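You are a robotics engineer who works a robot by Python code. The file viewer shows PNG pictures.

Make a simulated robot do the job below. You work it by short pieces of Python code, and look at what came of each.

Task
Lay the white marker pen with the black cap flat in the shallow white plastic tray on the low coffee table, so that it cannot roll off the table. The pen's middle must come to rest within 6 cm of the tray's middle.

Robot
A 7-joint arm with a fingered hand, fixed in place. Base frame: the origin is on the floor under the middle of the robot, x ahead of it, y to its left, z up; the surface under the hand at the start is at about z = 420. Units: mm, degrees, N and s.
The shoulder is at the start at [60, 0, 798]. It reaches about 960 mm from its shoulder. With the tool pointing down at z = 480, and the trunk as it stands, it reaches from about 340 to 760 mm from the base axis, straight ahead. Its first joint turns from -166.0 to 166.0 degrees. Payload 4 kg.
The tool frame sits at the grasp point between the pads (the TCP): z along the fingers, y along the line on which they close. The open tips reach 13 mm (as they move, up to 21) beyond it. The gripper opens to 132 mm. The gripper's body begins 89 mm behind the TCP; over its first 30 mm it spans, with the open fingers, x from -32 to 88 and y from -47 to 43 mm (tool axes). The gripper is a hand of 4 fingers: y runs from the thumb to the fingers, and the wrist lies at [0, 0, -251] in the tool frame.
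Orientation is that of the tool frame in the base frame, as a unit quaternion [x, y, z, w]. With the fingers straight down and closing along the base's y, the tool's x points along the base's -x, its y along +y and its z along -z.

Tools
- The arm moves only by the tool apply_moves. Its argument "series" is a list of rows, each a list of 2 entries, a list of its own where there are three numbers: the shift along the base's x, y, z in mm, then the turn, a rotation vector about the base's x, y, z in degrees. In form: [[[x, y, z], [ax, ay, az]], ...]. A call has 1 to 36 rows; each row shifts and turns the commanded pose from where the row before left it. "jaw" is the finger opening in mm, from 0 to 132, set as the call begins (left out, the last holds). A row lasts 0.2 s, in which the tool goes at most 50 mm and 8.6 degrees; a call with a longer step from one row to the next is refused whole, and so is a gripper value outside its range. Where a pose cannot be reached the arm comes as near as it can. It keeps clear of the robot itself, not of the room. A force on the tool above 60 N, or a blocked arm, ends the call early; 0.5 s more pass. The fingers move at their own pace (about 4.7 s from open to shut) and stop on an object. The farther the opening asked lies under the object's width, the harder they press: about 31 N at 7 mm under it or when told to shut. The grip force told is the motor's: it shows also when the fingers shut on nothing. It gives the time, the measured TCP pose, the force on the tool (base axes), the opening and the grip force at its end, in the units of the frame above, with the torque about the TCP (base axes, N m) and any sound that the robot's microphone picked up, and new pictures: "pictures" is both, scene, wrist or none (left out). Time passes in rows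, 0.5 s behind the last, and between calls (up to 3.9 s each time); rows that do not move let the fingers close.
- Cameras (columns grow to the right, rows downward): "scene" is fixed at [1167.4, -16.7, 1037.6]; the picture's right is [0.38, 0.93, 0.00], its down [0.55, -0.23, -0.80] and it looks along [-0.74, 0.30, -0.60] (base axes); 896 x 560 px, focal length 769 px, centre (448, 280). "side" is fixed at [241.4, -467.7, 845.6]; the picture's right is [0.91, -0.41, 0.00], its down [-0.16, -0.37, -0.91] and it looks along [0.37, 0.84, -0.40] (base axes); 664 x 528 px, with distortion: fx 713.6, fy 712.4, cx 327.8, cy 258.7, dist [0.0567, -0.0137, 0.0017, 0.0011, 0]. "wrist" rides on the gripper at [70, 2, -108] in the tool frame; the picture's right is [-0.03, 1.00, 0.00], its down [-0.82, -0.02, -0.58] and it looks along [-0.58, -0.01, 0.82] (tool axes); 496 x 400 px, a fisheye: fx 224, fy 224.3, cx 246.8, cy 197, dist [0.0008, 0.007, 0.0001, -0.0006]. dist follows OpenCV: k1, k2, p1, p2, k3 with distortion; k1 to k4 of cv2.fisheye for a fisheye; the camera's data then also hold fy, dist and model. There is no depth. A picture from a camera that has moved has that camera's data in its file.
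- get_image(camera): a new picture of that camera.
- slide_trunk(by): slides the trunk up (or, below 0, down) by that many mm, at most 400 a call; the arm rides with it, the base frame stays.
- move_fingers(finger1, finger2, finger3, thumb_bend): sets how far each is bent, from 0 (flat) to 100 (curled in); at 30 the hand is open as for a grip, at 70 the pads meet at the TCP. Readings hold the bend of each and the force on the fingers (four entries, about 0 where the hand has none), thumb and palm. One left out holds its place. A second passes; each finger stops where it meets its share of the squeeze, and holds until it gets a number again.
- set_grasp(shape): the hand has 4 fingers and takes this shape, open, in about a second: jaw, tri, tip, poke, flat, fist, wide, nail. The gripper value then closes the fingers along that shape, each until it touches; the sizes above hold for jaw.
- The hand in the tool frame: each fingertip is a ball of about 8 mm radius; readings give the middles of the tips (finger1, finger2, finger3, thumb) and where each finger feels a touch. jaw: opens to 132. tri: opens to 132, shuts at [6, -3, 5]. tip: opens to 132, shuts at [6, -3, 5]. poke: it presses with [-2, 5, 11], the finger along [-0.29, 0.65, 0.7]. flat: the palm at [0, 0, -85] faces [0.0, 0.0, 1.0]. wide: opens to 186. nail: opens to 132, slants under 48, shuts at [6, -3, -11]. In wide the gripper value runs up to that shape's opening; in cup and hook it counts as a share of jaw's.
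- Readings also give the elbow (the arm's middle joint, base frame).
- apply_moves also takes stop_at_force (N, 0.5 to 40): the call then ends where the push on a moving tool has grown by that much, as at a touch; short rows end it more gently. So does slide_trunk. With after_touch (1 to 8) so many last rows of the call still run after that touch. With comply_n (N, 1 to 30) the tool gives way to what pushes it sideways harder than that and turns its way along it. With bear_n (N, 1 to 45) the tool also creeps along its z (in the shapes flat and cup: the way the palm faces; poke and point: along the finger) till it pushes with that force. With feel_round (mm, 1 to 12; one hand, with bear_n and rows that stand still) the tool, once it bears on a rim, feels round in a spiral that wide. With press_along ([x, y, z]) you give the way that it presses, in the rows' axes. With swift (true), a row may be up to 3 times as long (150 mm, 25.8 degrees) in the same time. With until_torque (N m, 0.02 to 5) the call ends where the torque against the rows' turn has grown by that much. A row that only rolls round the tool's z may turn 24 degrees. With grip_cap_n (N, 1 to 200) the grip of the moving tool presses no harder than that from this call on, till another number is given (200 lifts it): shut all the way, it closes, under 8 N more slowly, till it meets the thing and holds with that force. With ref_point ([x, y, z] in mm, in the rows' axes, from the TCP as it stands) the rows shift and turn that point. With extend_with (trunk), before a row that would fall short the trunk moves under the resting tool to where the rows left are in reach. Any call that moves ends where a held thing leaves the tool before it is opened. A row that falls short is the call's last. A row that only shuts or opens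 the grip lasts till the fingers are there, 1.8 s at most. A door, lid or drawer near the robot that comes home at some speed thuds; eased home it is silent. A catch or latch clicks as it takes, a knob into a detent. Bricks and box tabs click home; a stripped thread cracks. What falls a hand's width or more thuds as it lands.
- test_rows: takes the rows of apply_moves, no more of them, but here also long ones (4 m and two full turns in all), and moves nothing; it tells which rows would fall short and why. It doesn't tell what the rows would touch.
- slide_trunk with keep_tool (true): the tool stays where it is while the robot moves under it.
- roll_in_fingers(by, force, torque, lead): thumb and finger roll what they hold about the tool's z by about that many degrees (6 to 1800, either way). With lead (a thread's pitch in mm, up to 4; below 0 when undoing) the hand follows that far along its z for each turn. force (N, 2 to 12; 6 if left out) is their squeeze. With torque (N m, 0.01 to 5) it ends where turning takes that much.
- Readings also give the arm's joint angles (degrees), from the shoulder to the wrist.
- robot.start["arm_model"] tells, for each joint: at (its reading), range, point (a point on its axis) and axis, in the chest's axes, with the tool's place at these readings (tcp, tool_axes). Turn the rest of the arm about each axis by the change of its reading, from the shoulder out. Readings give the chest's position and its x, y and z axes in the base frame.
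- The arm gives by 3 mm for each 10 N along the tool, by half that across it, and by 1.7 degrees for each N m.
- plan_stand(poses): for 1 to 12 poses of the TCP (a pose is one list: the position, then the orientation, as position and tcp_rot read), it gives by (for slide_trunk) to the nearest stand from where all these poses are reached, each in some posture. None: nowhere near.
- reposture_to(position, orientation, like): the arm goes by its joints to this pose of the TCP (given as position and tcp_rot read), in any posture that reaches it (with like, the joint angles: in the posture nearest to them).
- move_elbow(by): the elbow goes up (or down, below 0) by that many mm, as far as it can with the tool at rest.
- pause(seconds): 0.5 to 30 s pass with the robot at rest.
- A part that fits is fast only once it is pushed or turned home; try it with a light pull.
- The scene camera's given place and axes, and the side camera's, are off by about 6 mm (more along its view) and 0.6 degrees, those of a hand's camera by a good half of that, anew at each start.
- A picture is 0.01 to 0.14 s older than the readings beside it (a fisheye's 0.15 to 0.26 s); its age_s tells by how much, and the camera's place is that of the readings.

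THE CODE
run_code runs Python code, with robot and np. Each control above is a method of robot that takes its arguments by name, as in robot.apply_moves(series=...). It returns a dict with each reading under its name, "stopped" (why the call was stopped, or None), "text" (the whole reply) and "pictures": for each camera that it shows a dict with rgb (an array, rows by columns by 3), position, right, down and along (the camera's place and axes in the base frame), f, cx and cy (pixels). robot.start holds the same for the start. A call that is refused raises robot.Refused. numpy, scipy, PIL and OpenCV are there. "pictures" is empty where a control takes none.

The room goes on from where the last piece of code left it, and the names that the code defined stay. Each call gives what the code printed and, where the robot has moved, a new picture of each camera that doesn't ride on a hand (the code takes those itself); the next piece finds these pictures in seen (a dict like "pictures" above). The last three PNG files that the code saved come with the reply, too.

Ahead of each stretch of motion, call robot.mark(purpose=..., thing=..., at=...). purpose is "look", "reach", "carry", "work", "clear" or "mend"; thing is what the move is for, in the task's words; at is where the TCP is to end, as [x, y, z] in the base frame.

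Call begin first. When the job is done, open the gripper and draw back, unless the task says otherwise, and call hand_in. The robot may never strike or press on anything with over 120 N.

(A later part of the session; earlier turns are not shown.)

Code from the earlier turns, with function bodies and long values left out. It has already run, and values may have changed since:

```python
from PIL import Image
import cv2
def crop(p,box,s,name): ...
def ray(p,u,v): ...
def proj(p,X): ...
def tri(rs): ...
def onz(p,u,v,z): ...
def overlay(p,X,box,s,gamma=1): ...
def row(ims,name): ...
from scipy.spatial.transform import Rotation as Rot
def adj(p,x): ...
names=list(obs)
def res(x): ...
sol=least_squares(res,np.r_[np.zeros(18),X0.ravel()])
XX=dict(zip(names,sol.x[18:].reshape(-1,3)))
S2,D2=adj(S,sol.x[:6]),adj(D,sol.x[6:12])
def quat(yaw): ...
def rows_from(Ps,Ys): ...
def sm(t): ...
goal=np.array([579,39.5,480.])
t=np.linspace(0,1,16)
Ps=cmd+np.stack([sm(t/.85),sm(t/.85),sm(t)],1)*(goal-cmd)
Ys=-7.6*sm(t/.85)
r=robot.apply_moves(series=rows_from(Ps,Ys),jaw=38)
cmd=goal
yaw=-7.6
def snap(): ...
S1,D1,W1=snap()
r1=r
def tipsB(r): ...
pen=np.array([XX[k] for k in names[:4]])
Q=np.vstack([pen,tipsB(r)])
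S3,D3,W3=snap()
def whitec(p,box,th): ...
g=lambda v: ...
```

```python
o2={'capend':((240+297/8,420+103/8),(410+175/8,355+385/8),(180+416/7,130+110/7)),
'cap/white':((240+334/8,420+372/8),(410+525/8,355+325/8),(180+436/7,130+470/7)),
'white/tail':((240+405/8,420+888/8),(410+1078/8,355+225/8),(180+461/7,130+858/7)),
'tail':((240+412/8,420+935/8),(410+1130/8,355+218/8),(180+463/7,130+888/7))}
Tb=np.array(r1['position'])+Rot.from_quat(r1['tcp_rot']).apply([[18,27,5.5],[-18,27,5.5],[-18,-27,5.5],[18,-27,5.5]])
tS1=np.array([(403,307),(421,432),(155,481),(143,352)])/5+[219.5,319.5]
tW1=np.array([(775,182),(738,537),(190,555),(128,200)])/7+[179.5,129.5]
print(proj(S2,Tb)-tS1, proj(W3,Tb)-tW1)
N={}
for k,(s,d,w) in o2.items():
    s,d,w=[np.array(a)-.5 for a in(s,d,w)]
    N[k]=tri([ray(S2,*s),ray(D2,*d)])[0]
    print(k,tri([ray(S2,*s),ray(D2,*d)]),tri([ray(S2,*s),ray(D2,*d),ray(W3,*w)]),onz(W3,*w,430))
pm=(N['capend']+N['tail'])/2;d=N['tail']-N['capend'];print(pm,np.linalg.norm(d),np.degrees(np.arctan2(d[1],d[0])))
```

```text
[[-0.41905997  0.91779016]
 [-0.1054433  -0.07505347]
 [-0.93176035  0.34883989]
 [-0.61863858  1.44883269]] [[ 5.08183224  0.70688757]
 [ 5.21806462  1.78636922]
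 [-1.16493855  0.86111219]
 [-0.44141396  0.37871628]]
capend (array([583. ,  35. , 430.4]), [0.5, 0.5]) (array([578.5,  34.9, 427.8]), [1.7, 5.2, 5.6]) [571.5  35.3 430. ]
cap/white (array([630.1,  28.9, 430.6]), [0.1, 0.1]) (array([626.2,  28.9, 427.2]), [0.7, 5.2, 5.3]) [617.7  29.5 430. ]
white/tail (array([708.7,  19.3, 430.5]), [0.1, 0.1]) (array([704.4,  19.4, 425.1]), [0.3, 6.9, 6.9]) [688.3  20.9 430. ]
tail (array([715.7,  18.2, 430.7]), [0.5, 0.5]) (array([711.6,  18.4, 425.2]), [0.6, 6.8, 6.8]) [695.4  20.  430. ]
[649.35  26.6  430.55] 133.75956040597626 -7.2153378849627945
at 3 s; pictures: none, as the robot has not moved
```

```python
robot.mark(purpose='reach',thing='white marker pen with the black cap',at=[652,26,436])
goal=np.array([652,26,444.]);t=np.linspace(0,1,8)
Ps=cmd+np.stack([sm(t/.8),sm(t/.8),sm((t-.15)/.85)],1)*(goal-cmd);Ys=yaw+0*t
r=robot.apply_moves(series=rows_from(Ps,Ys));print(r['text'])
cmd=goal
S1,D1,W1=snap()
pen=np.array([N[k] for k in names[:4]]);Q=np.vstack([pen,tipsB(r)])
row([overlay(adj(S1,sol.x[:6]),Q,(220,385,350,560),5,.6),overlay(adj(D1,sol.x[6:12]),Q,(410,300,570,450),5,.6)],'a.png')
overlay(W1,Q,(100,0,400,330),3,.7).save('b.png')
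```

```text
clock: 5.9
position: [649.9, 25.6, 442.3]
tcp_rot: [0.067, 0.998, 0.001, 0.001]
ft_force: [-0.3, -1.2, 0.1]
torque: [0.01, 0.01, -0.01]
gripper_width: 37.1
grasp_force: 0.1
shape: jaw
bend: [58.0, 58.0, 59.0, 59.0]
finger forces: [0.0, 0.0, 0.1, 0.0, 0.0, 0.0]
fingertips: [[18.5, 27.8, 5.5], [-17.6, 27.1, 5.9], [-17.7, -27.0, 6.2], [17.6, -26.6, 4.7]]
joint angles: [-4.8, 65.5, -4.0, 75.1, 5.9, 39.5, -83.8]
elbow: [411.6, 27.3, 919.8]
joints allow a turn about the tool's z of: [290.0, -120.0]
trunk travel left (down, up): [-243.0, 347.0]
chest position: [1.3, -0.1, 805.0]
chest axes: [[1.0, 0.0, -0.0003], [0.0, 1.0, 0.0], [0.0003, 0.0, 1.0]]
at 6 s; pictures: scene, side, a.png, b.png
```

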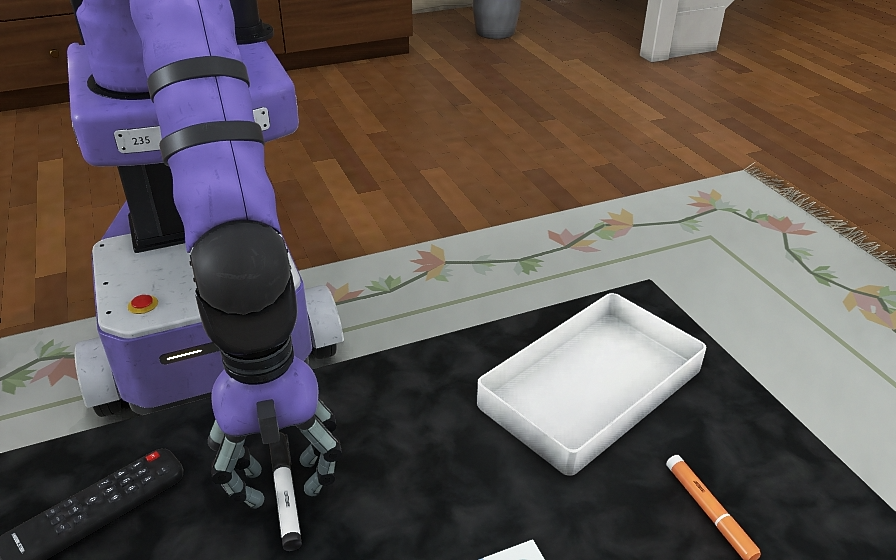

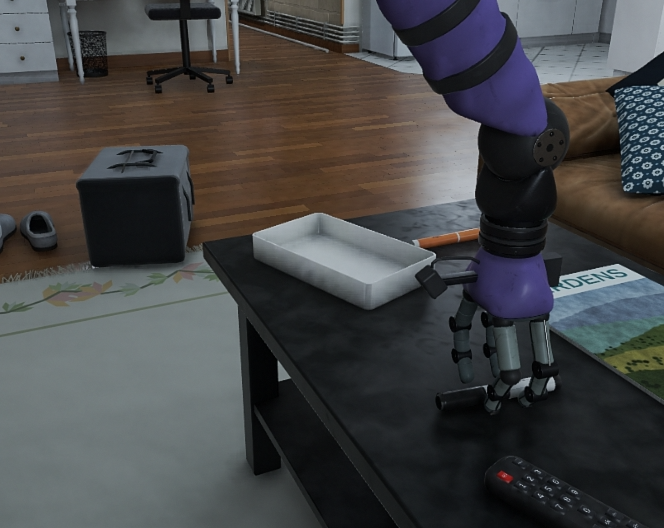

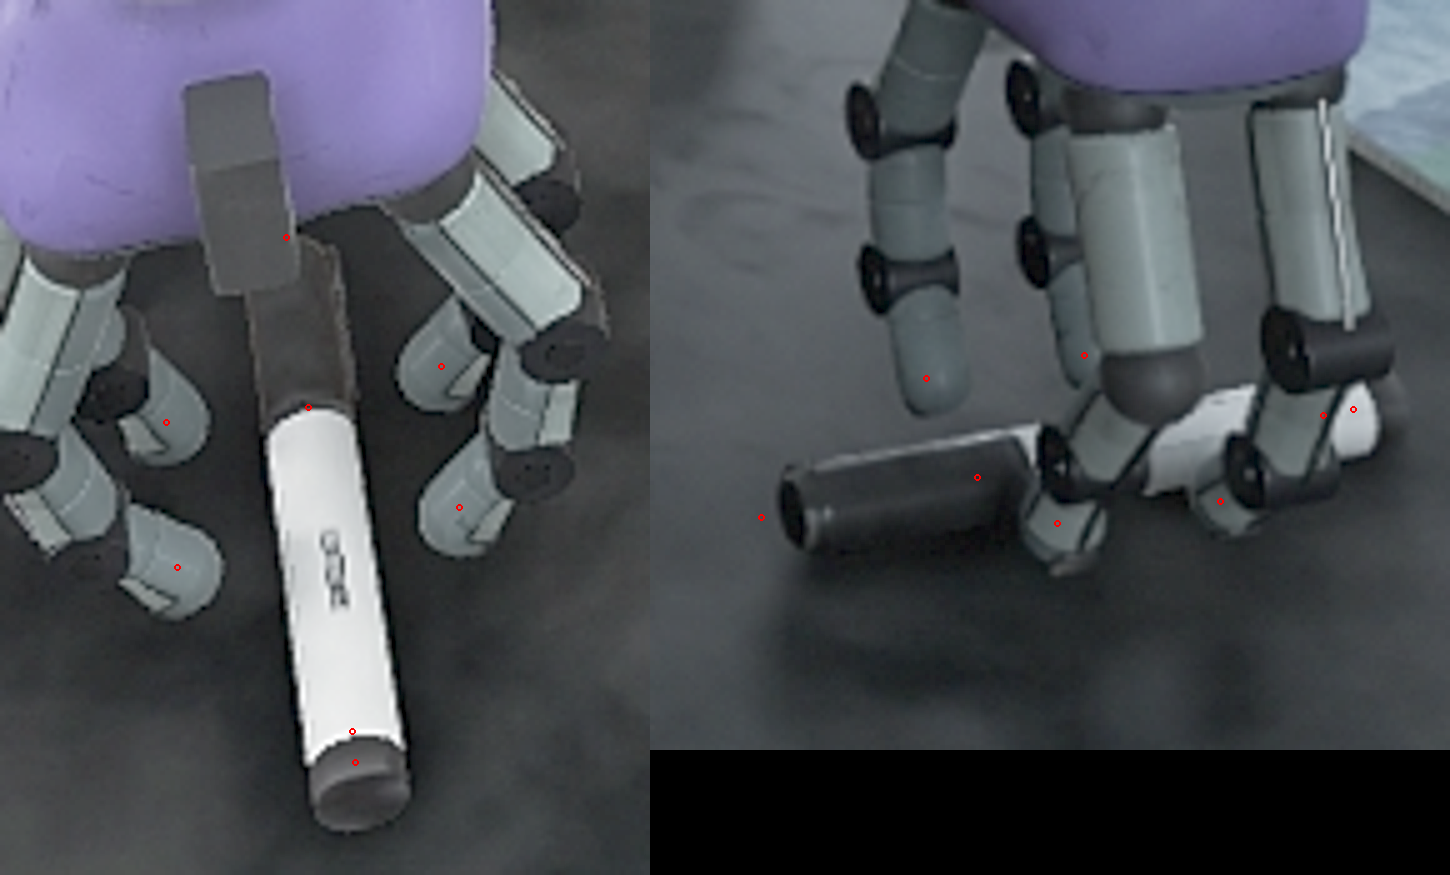

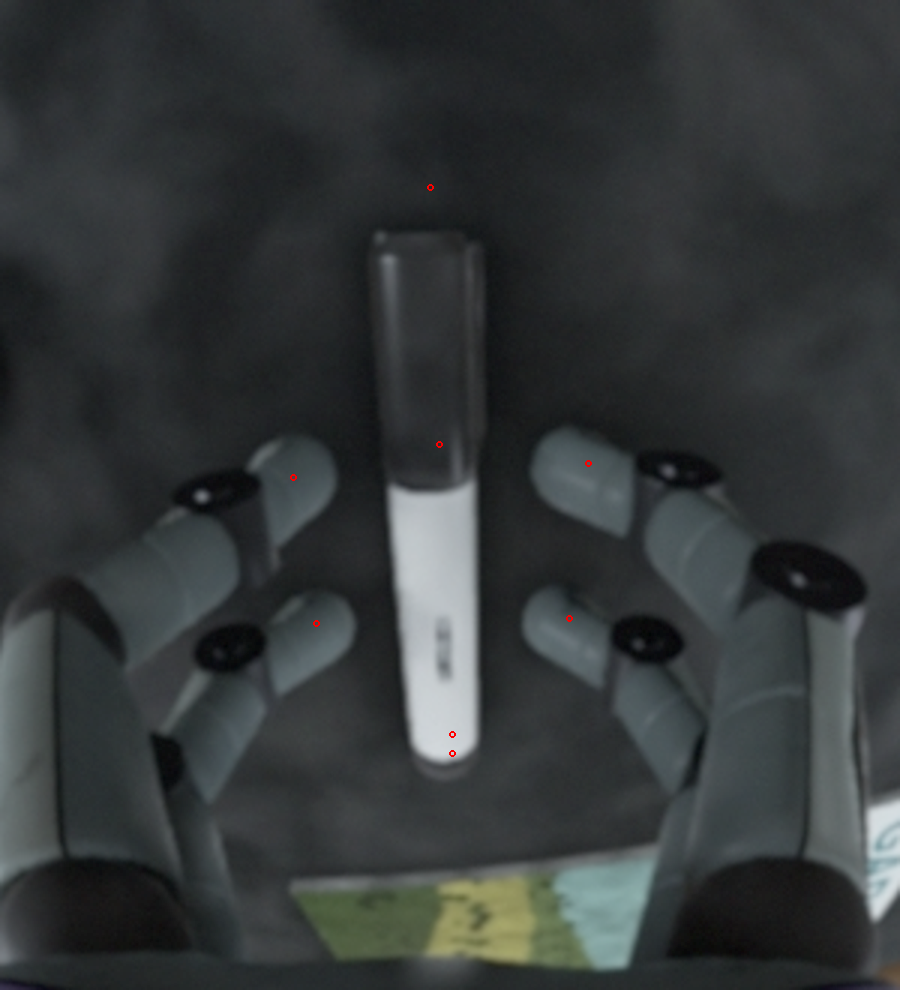

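```python
print(tri([ray(S2,219.5+360/5,384.5+797/5),ray(D2,409.5+(1388-650)/5,299.5+411/5)]))
robot.mark(purpose='reach',thing='white marker pen with the black cap',at=[660,24.5,435])
rows=[[[3.6,-.45,-1.0],[0,0,0]],[[3.6,-.45,-1.2],[0,0,0]],[[2.8,-.3,-1.4],[0,0,0]]]+[[[0,0,-1.0],[0,0,0]]]*5+[[[0,0,1.0],[0,0,0]]]
r=robot.apply_moves(series=rows[:-1],stop_at_force=2.5);print(r['text'])
S1,D1,W1=snap()
Q=np.vstack([pen+[7,-1.4,0],tipsB(r)])
row([overlay(adj(S1,sol.x[:6]),Q,(220,385,350,560),5,.6),overlay(adj(D1,sol.x[6:12]),Q,(420,300,580,450),5,.6)],'a.png')
overlay(W1,Q,(100,0,400,330),3,.7).save('b.png')
```

```text
(array([722.9,  16.8, 429.7]), [0.5, 0.5])
clock: 8.3
position: [661.4, 25.0, 434.1]
tcp_rot: [0.067, 0.998, 0.001, 0.001]
ft_force: [0.2, 0.2, 0.0]
torque: [0.0, -0.04, 0.03]
gripper_width: 37.3
grasp_force: 0.1
shape: jaw
bend: [58.0, 58.0, 58.0, 59.0]
finger forces: [0.3, 0.2, 0.1, 0.0, 0.0, 0.0]
fingertips: [[18.5, 27.8, 5.5], [-17.6, 27.1, 5.9], [-18.4, -26.4, 5.0], [17.6, -26.6, 4.7]]
touch: [[19.1, 26.5, 14.6], -, -, -]
joint angles: [-4.5, 67.6, -3.9, 71.5, 5.7, 41.0, -83.6]
elbow: [415.5, 26.3, 902.7]
joints allow a turn about the tool's z of: [290.0, -120.0]
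trunk travel left (down, up): [-243.0, 347.0]
chest position: [1.3, -0.1, 805.0]
chest axes: [[1.0, 0.0, -0.0002], [0.0, 1.0, 0.0], [0.0002, 0.0, 1.0]]
stopped in row 8: the force on the tool changed by as much as was asked; the commanded pose now lies on the row's line, as far along as the tool got
at 8 s; pictures: scene, side, a.png, b.png
```

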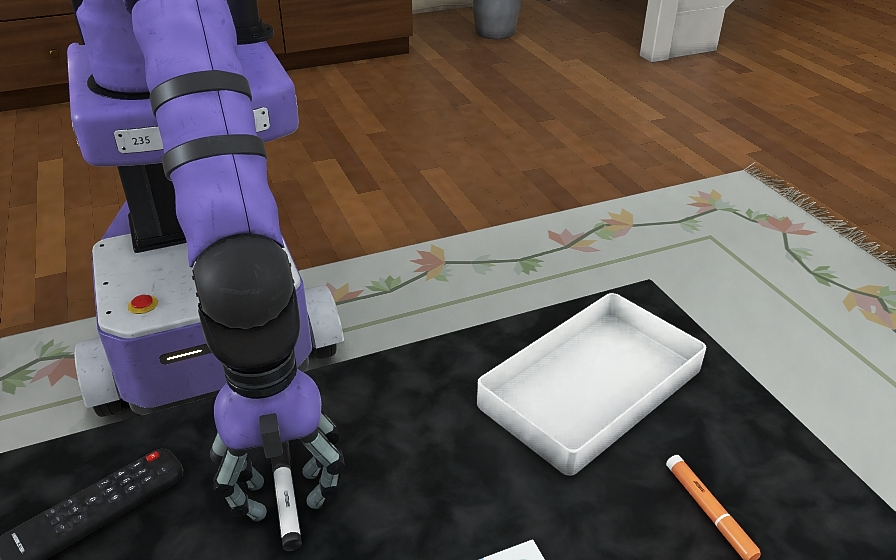

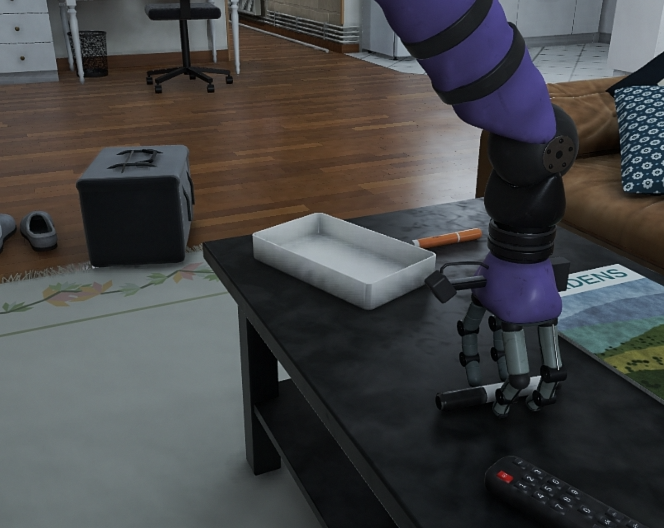

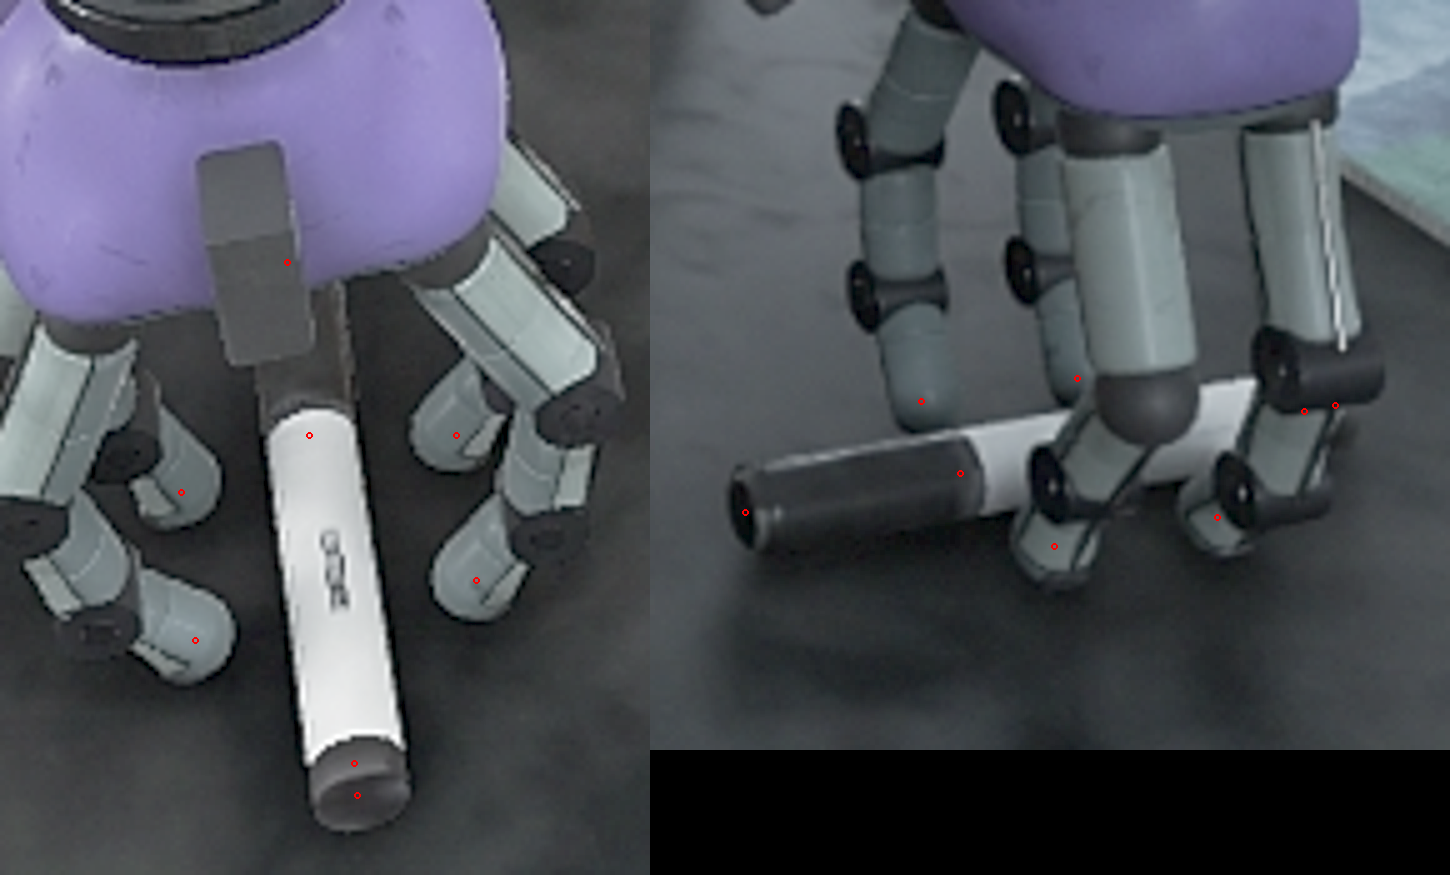

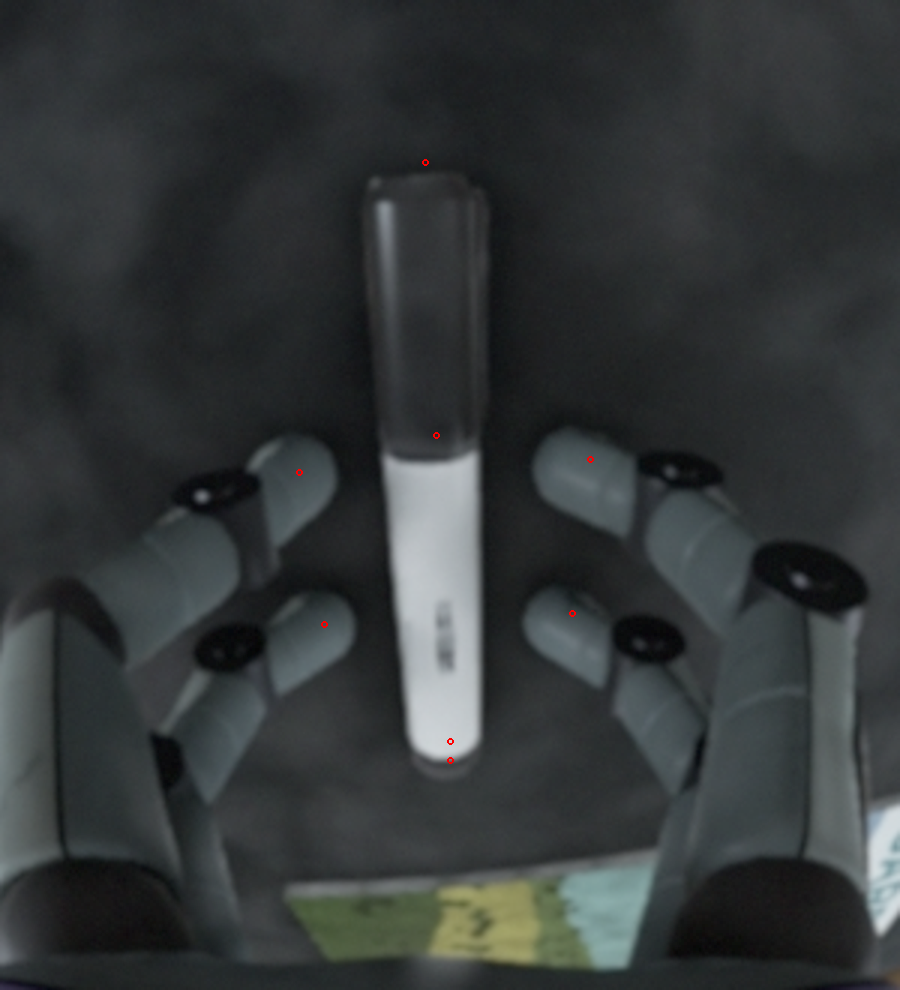

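```python
Z=[[0,0,0],[0,0,0]]
r=robot.apply_moves(series=[Z],jaw=8,grip_cap_n=12);print(r['text'])
S1,D1,W1=snap()
Q=np.vstack([pen+[7,-1.4,0],tipsB(r)])
row([overlay(adj(S1,sol.x[:6]),Q,(220,385,350,560),5,.6),overlay(adj(D1,sol.x[6:12]),Q,(420,300,580,450),5,.6)],'a.png')
overlay(W1,Q,(100,0,400,330),3,.7).save('b.png')
rg=r;Wg=W1
```

```text
clock: 9.2
position: [661.3, 24.9, 433.7]
tcp_rot: [0.067, 0.998, 0.001, 0.0]
ft_force: [0.0, 0.1, 0.0]
mean force: [0.13, 0.17, 0.55]
torque: [-0.06, -0.04, -0.01]
gripper_width: 14.0
grasp_force: 12.0
shape: jaw
bend: [67.0, 67.0, 67.0, 66.0]
finger forces: [9.6, 9.8, 9.5, 0.1, 9.8, 0.0]
fingertips: [[17.7, 14.3, 5.4], [-17.5, 13.0, 4.4], [-17.7, -14.6, 3.8], [18.5, -13.7, 4.9]]
touch: [[17.4, 8.0, 4.6], [-17.8, 7.7, 5.4], [-18.1, -8.1, 3.4], [18.7, -7.3, 5.6]]
joint angles: [-4.5, 67.6, -3.9, 71.5, 5.7, 41.0, -83.6]
elbow: [415.5, 26.3, 902.7]
joints allow a turn about the tool's z of: [290.0, -120.0]
trunk travel left (down, up): [-243.0, 347.0]
chest position: [1.3, -0.1, 805.0]
chest axes: [[1.0, 0.0, -0.0003], [0.0, 1.0, 0.0], [0.0003, 0.0, 1.0]]
at 9 s; pictures: scene, side, a.png, b.png
```

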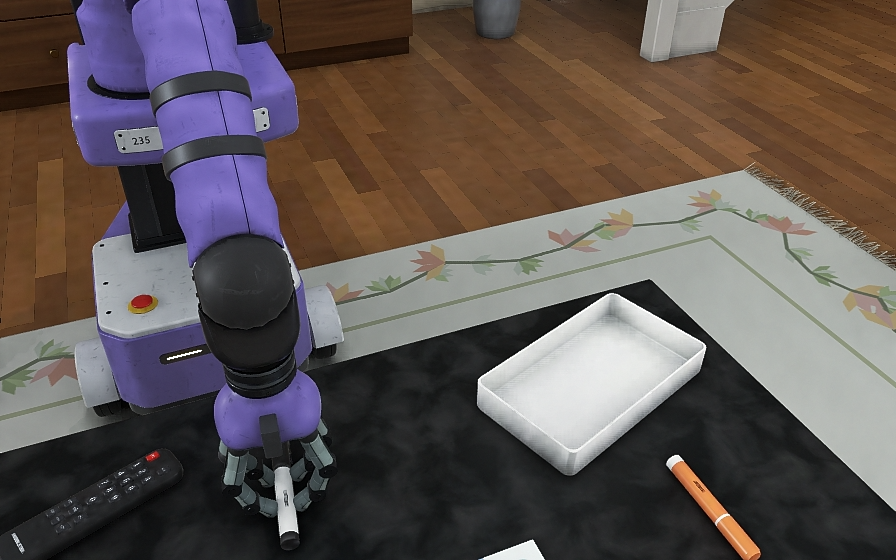

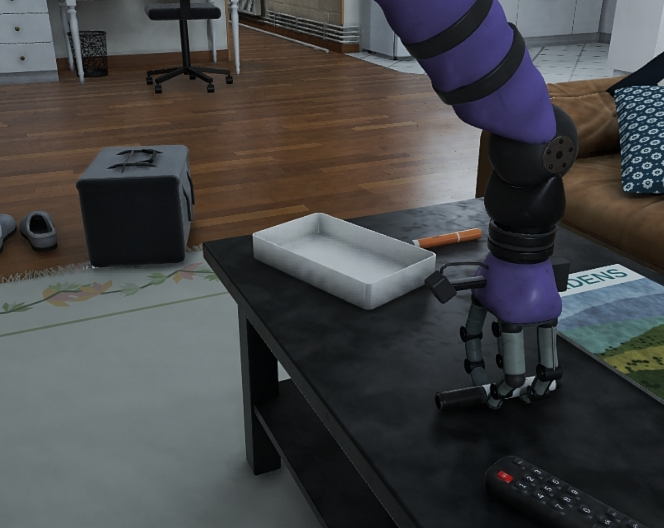

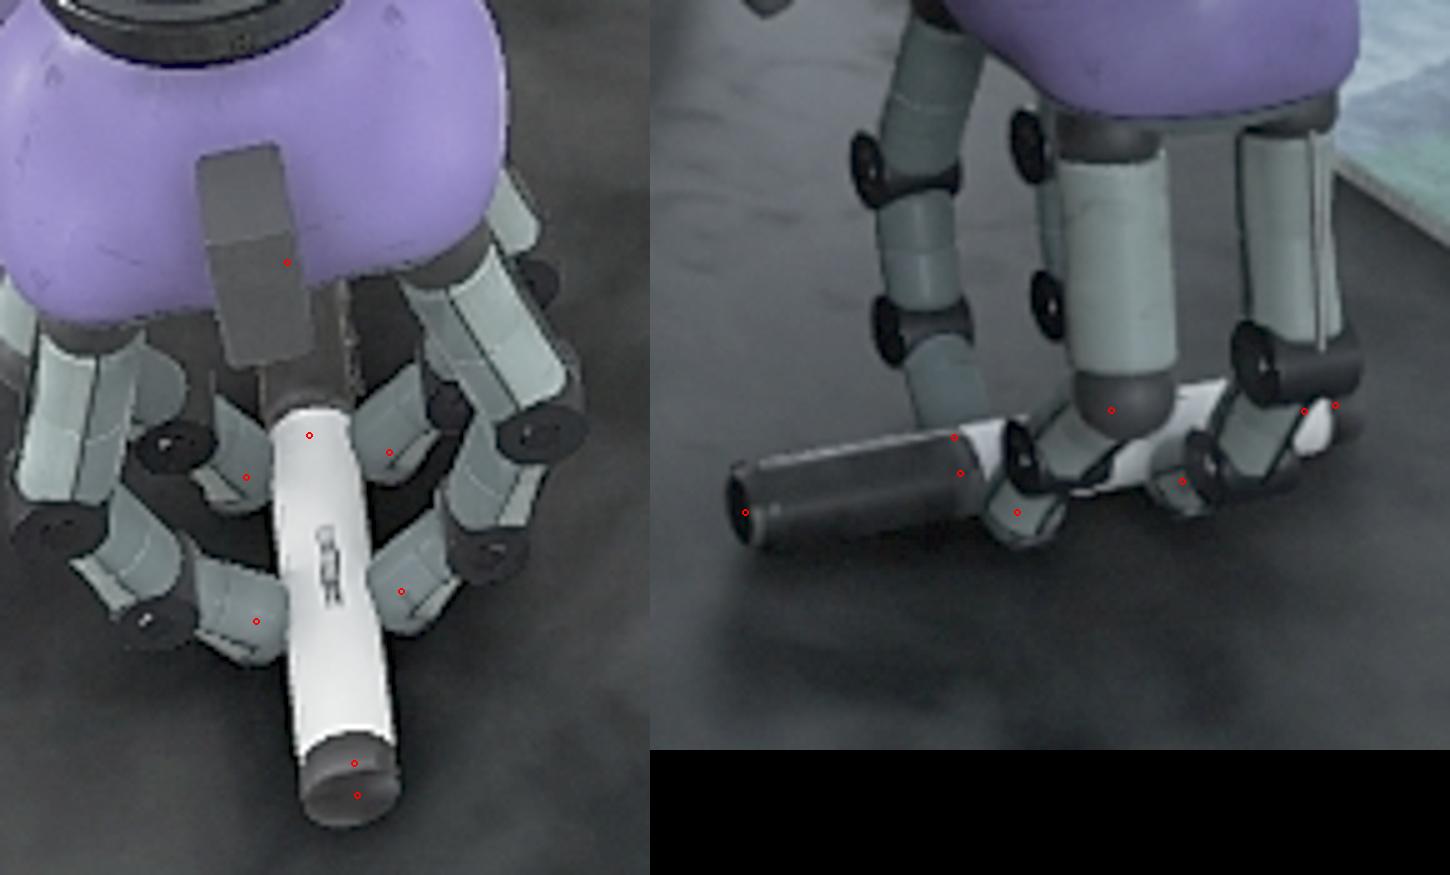

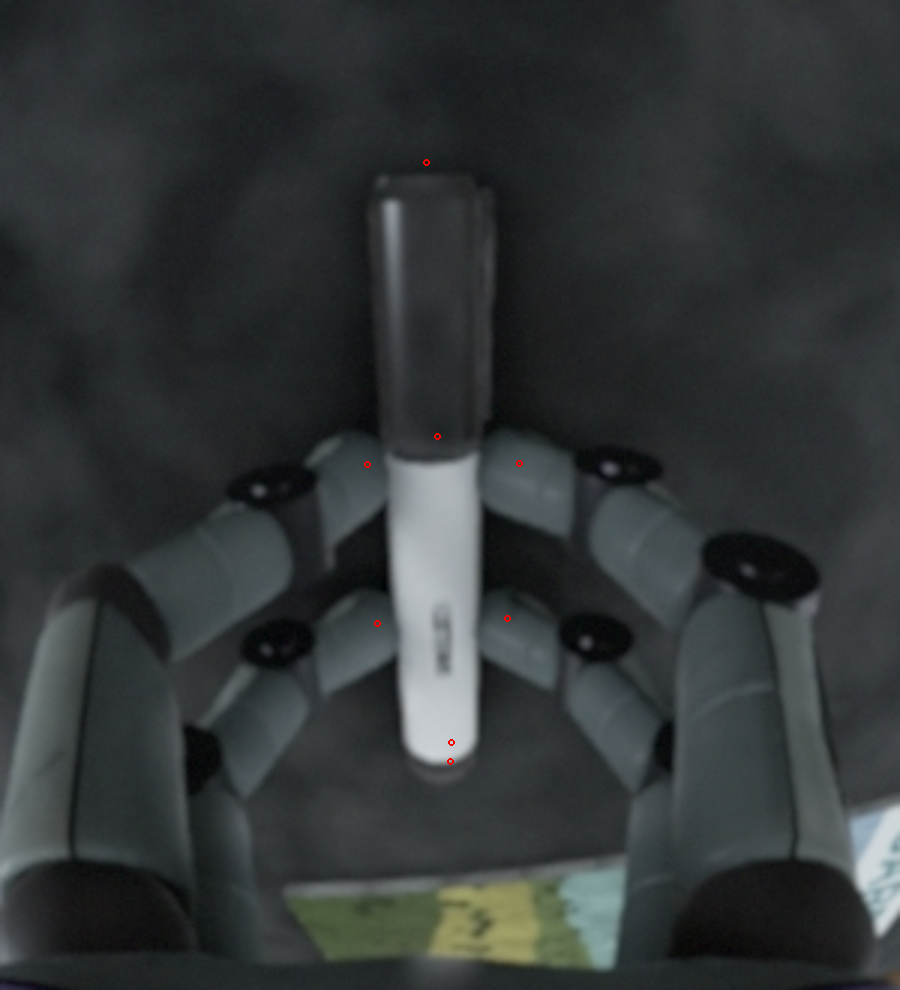

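```python
cmd=np.array([661.5,24.9,434.])
goal=np.array([637,368,484.]);t=np.linspace(0,1,21)
h=sm((t-.12)/.88)
z=cmd[2]+(520-cmd[2])*sm(t/.45)+(goal[2]-520)*sm((t-.65)/.35)
Ps=np.c_[cmd[:2]+h[:,None]*(goal-cmd)[:2],z];Ys=-7.6+(-70.7+7.6)*h
rows=rows_from(Ps,Ys)
tx=robot.test_rows(series=rows+[[[0,0,-25],[0,0,0]]]*2)['text'];print(tx)
if tx.startswith('every row'):
    robot.mark(purpose='carry',thing='white marker pen with the black cap',at=[637,368,437])
    r=robot.apply_moves(series=rows);print(r['text']);cmd=goal
    S1,D1,W1=snap()
    Q=np.vstack([[XX[k] for k in 'ABCD'],[644,383,423],tipsB(r)])
    row([overlay(adj(S1,sol.x[:6]),Q,(460,240,720,490),3),overlay(adj(D1,sol.x[6:12]),Q,(235,150,455,325),3)],'a.png')
    overlay(W1,Q,(0,0,496,400),2,.8).save('b.png')
```

```text
every row is in reach
fingertips at the last pose, as now bent (base frame): [[644.0, 389.0, 430.0], [655.0, 355.0, 431.0], [629.0, 346.0, 431.0], [618.0, 380.0, 430.0]]
clock: 13.8
position: [636.6, 367.3, 483.9]
tcp_rot: [0.579, 0.816, 0.001, -0.001]
ft_force: [-0.2, 0.0, -0.7]
torque: [0.02, 0.0, 0.02]
gripper_width: 14.2
grasp_force: 12.2
shape: jaw
bend: [67.0, 67.0, 67.0, 66.0]
finger forces: [10.4, 10.2, 9.9, 0.0, 10.7, 0.0]
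fingertips: [[17.7, 14.3, 5.4], [-17.5, 13.0, 4.4], [-17.7, -14.6, 3.8], [18.4, -13.1, 5.2]]
touch: [[17.9, 8.9, 4.2], [-17.8, 8.0, 3.7], [-17.8, -8.8, 3.7], [17.6, -8.0, 4.9]]
joint angles: [-38.1, 79.1, -18.9, 37.4, 20.6, 65.5, 6.3]
elbow: [358.8, 220.0, 832.6]
joints allow a turn about the tool's z of: [170.0, -190.0]
trunk travel left (down, up): [-243.0, 347.0]
chest position: [-0.1, 0.5, 806.0]
chest axes: [[1.0, 0.0, -0.0002], [0.0, 1.0, -0.0001], [0.0002, 0.0001, 1.0]]
at 14 s; pictures: scene, side, a.png, b.png
```

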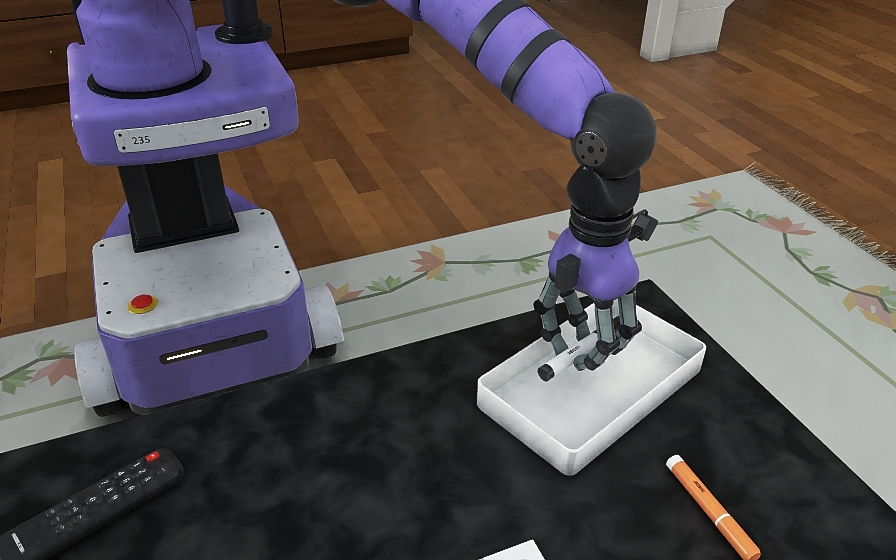

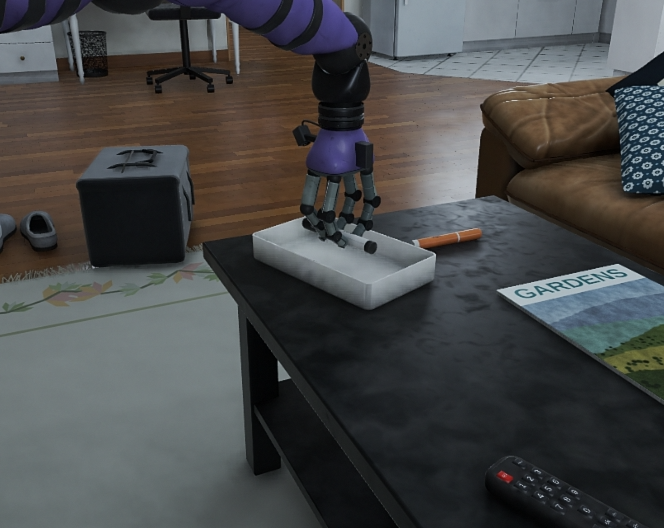

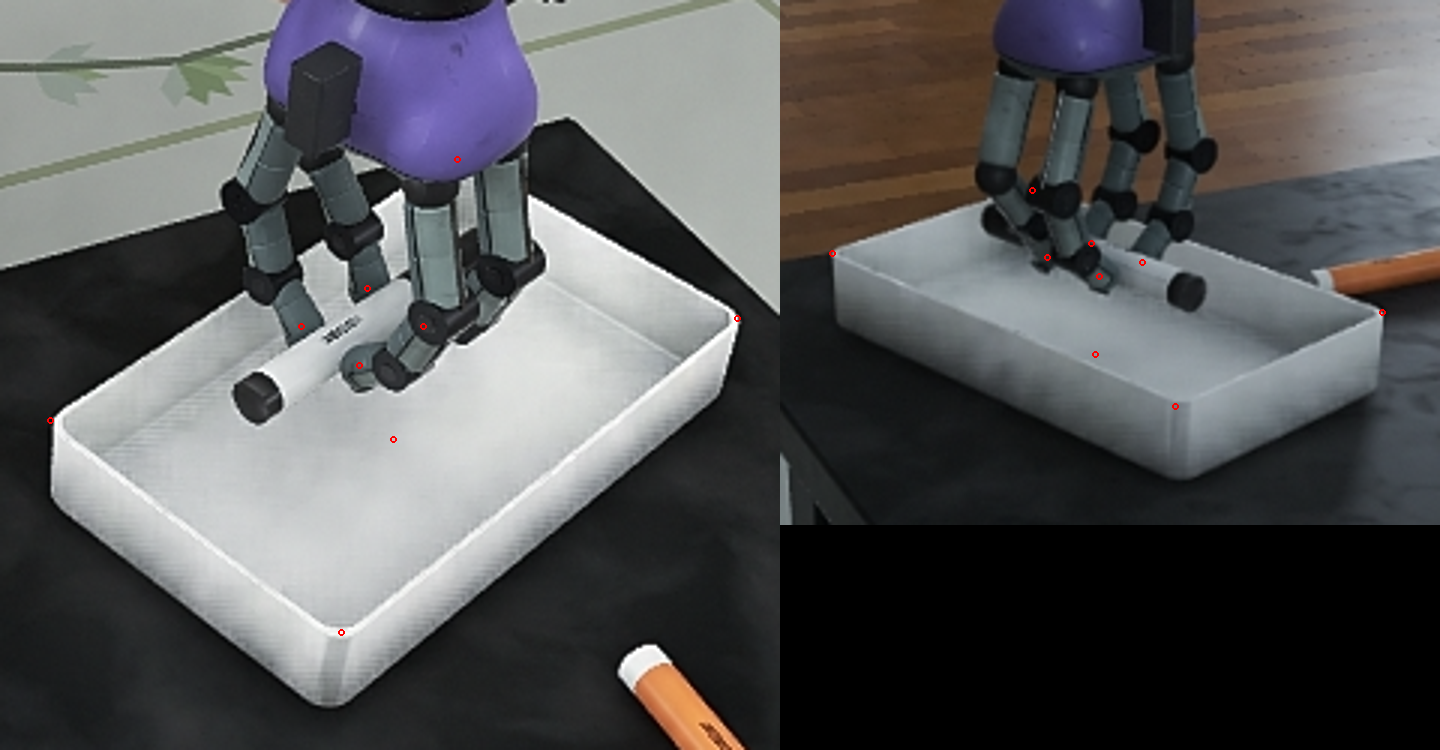

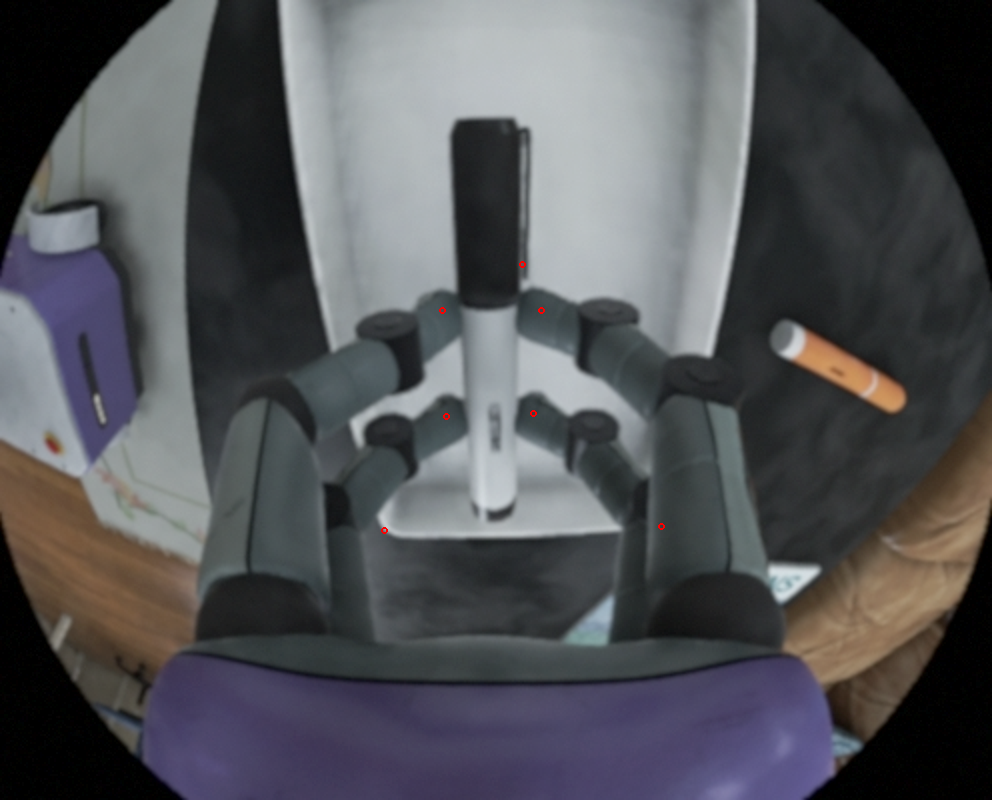

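```python
dz=[5]*7+[4,3,2,1.5]+[1]*7
r=robot.apply_moves(series=[[[0,0,-d],[0,0,0]] for d in dz],stop_at_force=2.5);print(r['text'])
S1,D1,W1=snap()
Q=np.vstack([[XX[k] for k in 'ABCD'],[644,383,423],tipsB(r)])
row([overlay(adj(S1,sol.x[:6]),Q,(460,240,720,490),3),overlay(adj(D1,sol.x[6:12]),Q,(235,150,455,325),3)],'a.png')
overlay(W1,Q,(0,0,496,400),2,.8).save('b.png')
```

```text
clock: 17.4
position: [635.5, 367.5, 437.0]
tcp_rot: [0.578, 0.816, 0.001, -0.001]
ft_force: [1.1, 0.3, 0.4]
torque: [-0.03, -0.03, -0.01]
gripper_width: 14.3
grasp_force: 12.5
shape: jaw
bend: [67.0, 67.0, 67.0, 66.0]
finger forces: [11.3, 10.0, 9.4, 0.0, 11.2, 0.1]
fingertips: [[17.7, 14.3, 5.4], [-17.7, 12.9, 4.7], [-17.7, -14.6, 3.8], [18.4, -13.1, 5.2]]
touch: [[17.6, 8.8, 4.8], [-18.1, 8.1, 4.4], [-18.0, -8.7, 3.3], [18.3, -7.7, 4.9]]
joint angles: [-37.4, 84.9, -18.3, 33.0, 20.5, 63.8, 7.0]
elbow: [361.3, 214.6, 793.8]
joints allow a turn about the tool's z of: [170.0, -190.0]
trunk travel left (down, up): [-244.0, 346.0]
chest position: [-0.1, 0.5, 806.0]
chest axes: [[1.0, 0.0, -0.0002], [0.0, 1.0, -0.0001], [0.0002, 0.0001, 1.0]]
stopped in row 16: the force on the tool changed by as much as was asked; the commanded pose now lies on the row's line, as far along as the tool got
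at 17 s; pictures: scene, side, a.png, b.png
```

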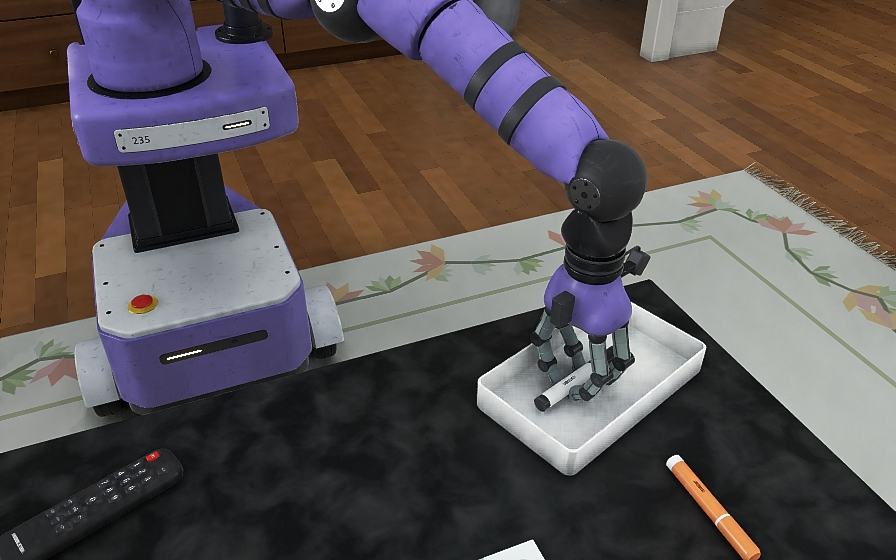

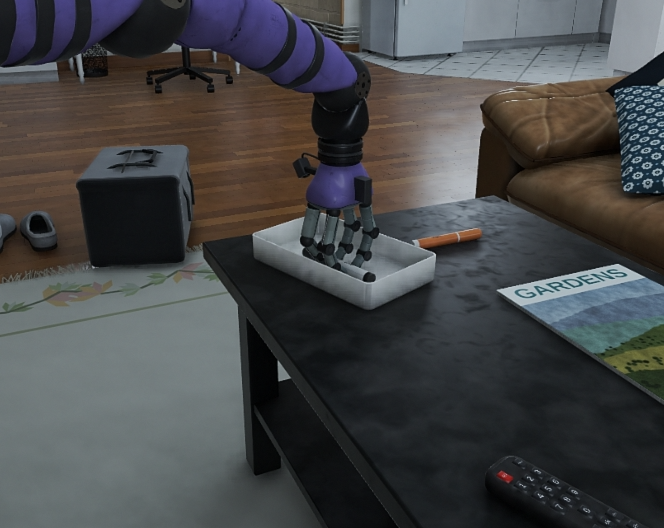

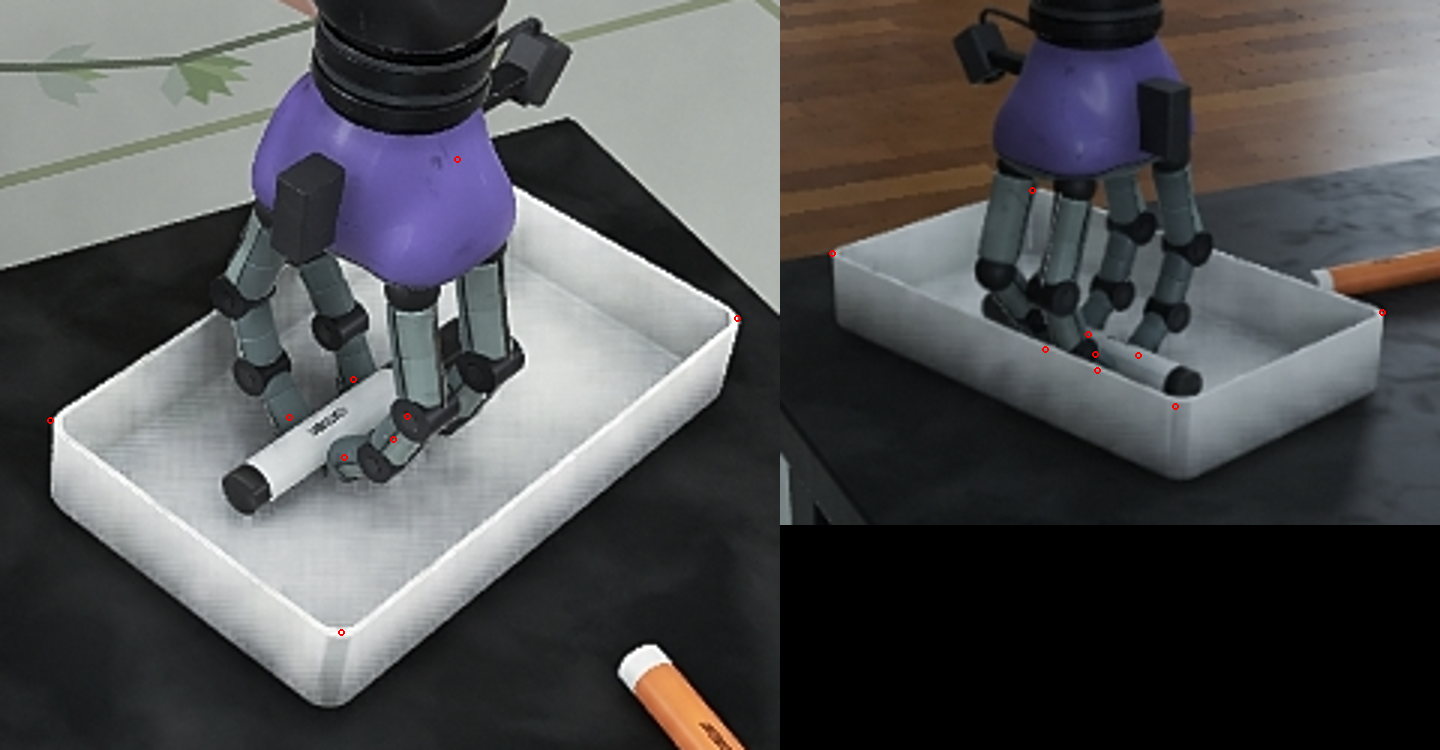

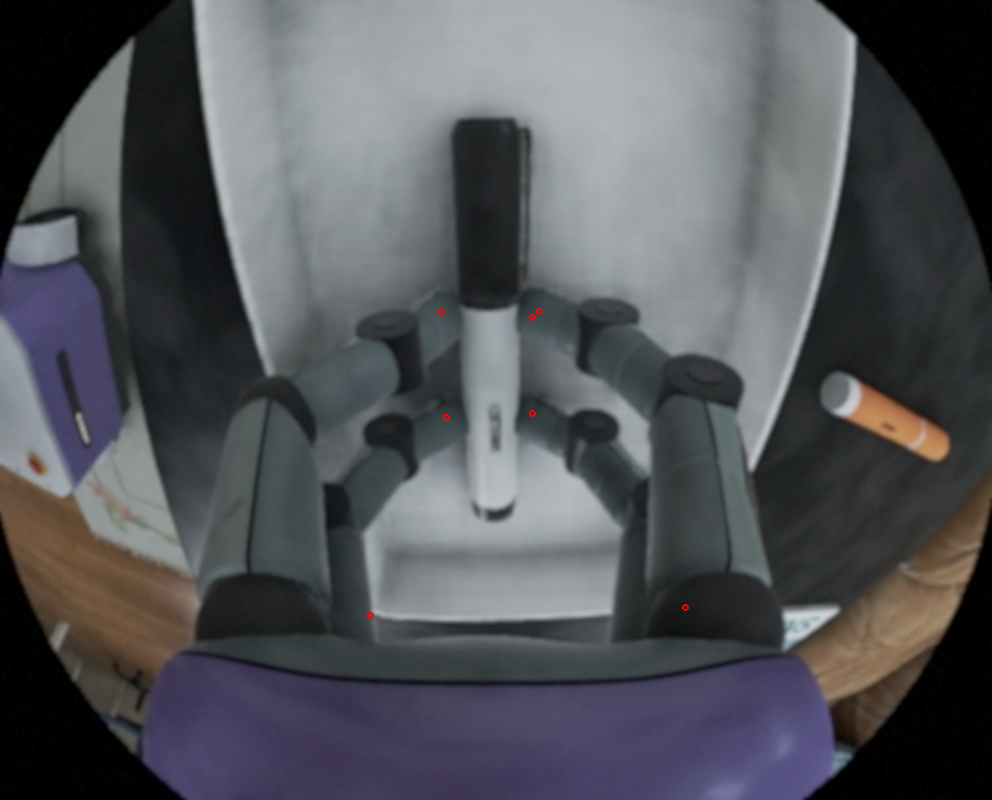

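```python
cmd=np.array([636.,367.5,437.]);goal=np.array([596,338,600.])
robot.mark(purpose='clear',thing='white marker pen with the black cap',at=goal.tolist())
t=np.linspace(0,1,11);h=sm((t-.35)/.65)
Ps=cmd+np.stack([h,h,sm(t)],1)*(goal-cmd)
rows=[Z,Z,[[0,0,.5],[0,0,0]],[[0,0,1.5],[0,0,0]]]+rows_from(Ps,0*t)
r=robot.apply_moves(series=rows,jaw=32);print(r['text'])
S1,D1,W1=snap()
Q=np.vstack([[XX[k] for k in 'ABCD'],[644,383,432]])
overlay(adj(S1,sol.x[:6]),Q,(460,275,720,490),4).save('a.png');overlay(adj(D1,sol.x[6:12]),Q,(235,195,455,325),5).save('c.png')
overlay(W1,Q,(0,0,496,400),2,.8).save('b.png')
```

```text
clock: 21.5
position: [597.8, 339.4, 602.7]
tcp_rot: [0.578, 0.816, 0.001, -0.001]
ft_force: [-0.4, -0.1, -0.5]
torque: [0.02, 0.01, 0.03]
gripper_width: 32.1
grasp_force: 0.1
shape: jaw
bend: [60.0, 60.0, 60.0, 60.0]
finger forces: [0.1, 0.0, 0.0, 0.0, 0.0, 0.1]
fingertips: [[18.3, 24.8, 5.9], [-17.7, 24.5, 4.6], [-17.8, -24.3, 4.9], [18.2, -23.4, 4.9]]
joint angles: [-41.3, 57.2, -18.5, 62.9, 17.7, 62.3, 3.2]
elbow: [315.1, 208.8, 969.0]
joints allow a turn about the tool's z of: [190.0, -200.0]
trunk travel left (down, up): [-244.0, 346.0]
chest position: [-0.2, 0.5, 806.0]
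chest axes: [[1.0, 0.0, -0.0002], [0.0, 1.0, -0.0001], [0.0002, 0.0001, 1.0]]
at 22 s; pictures: scene, side, a.png, c.png, b.png
```

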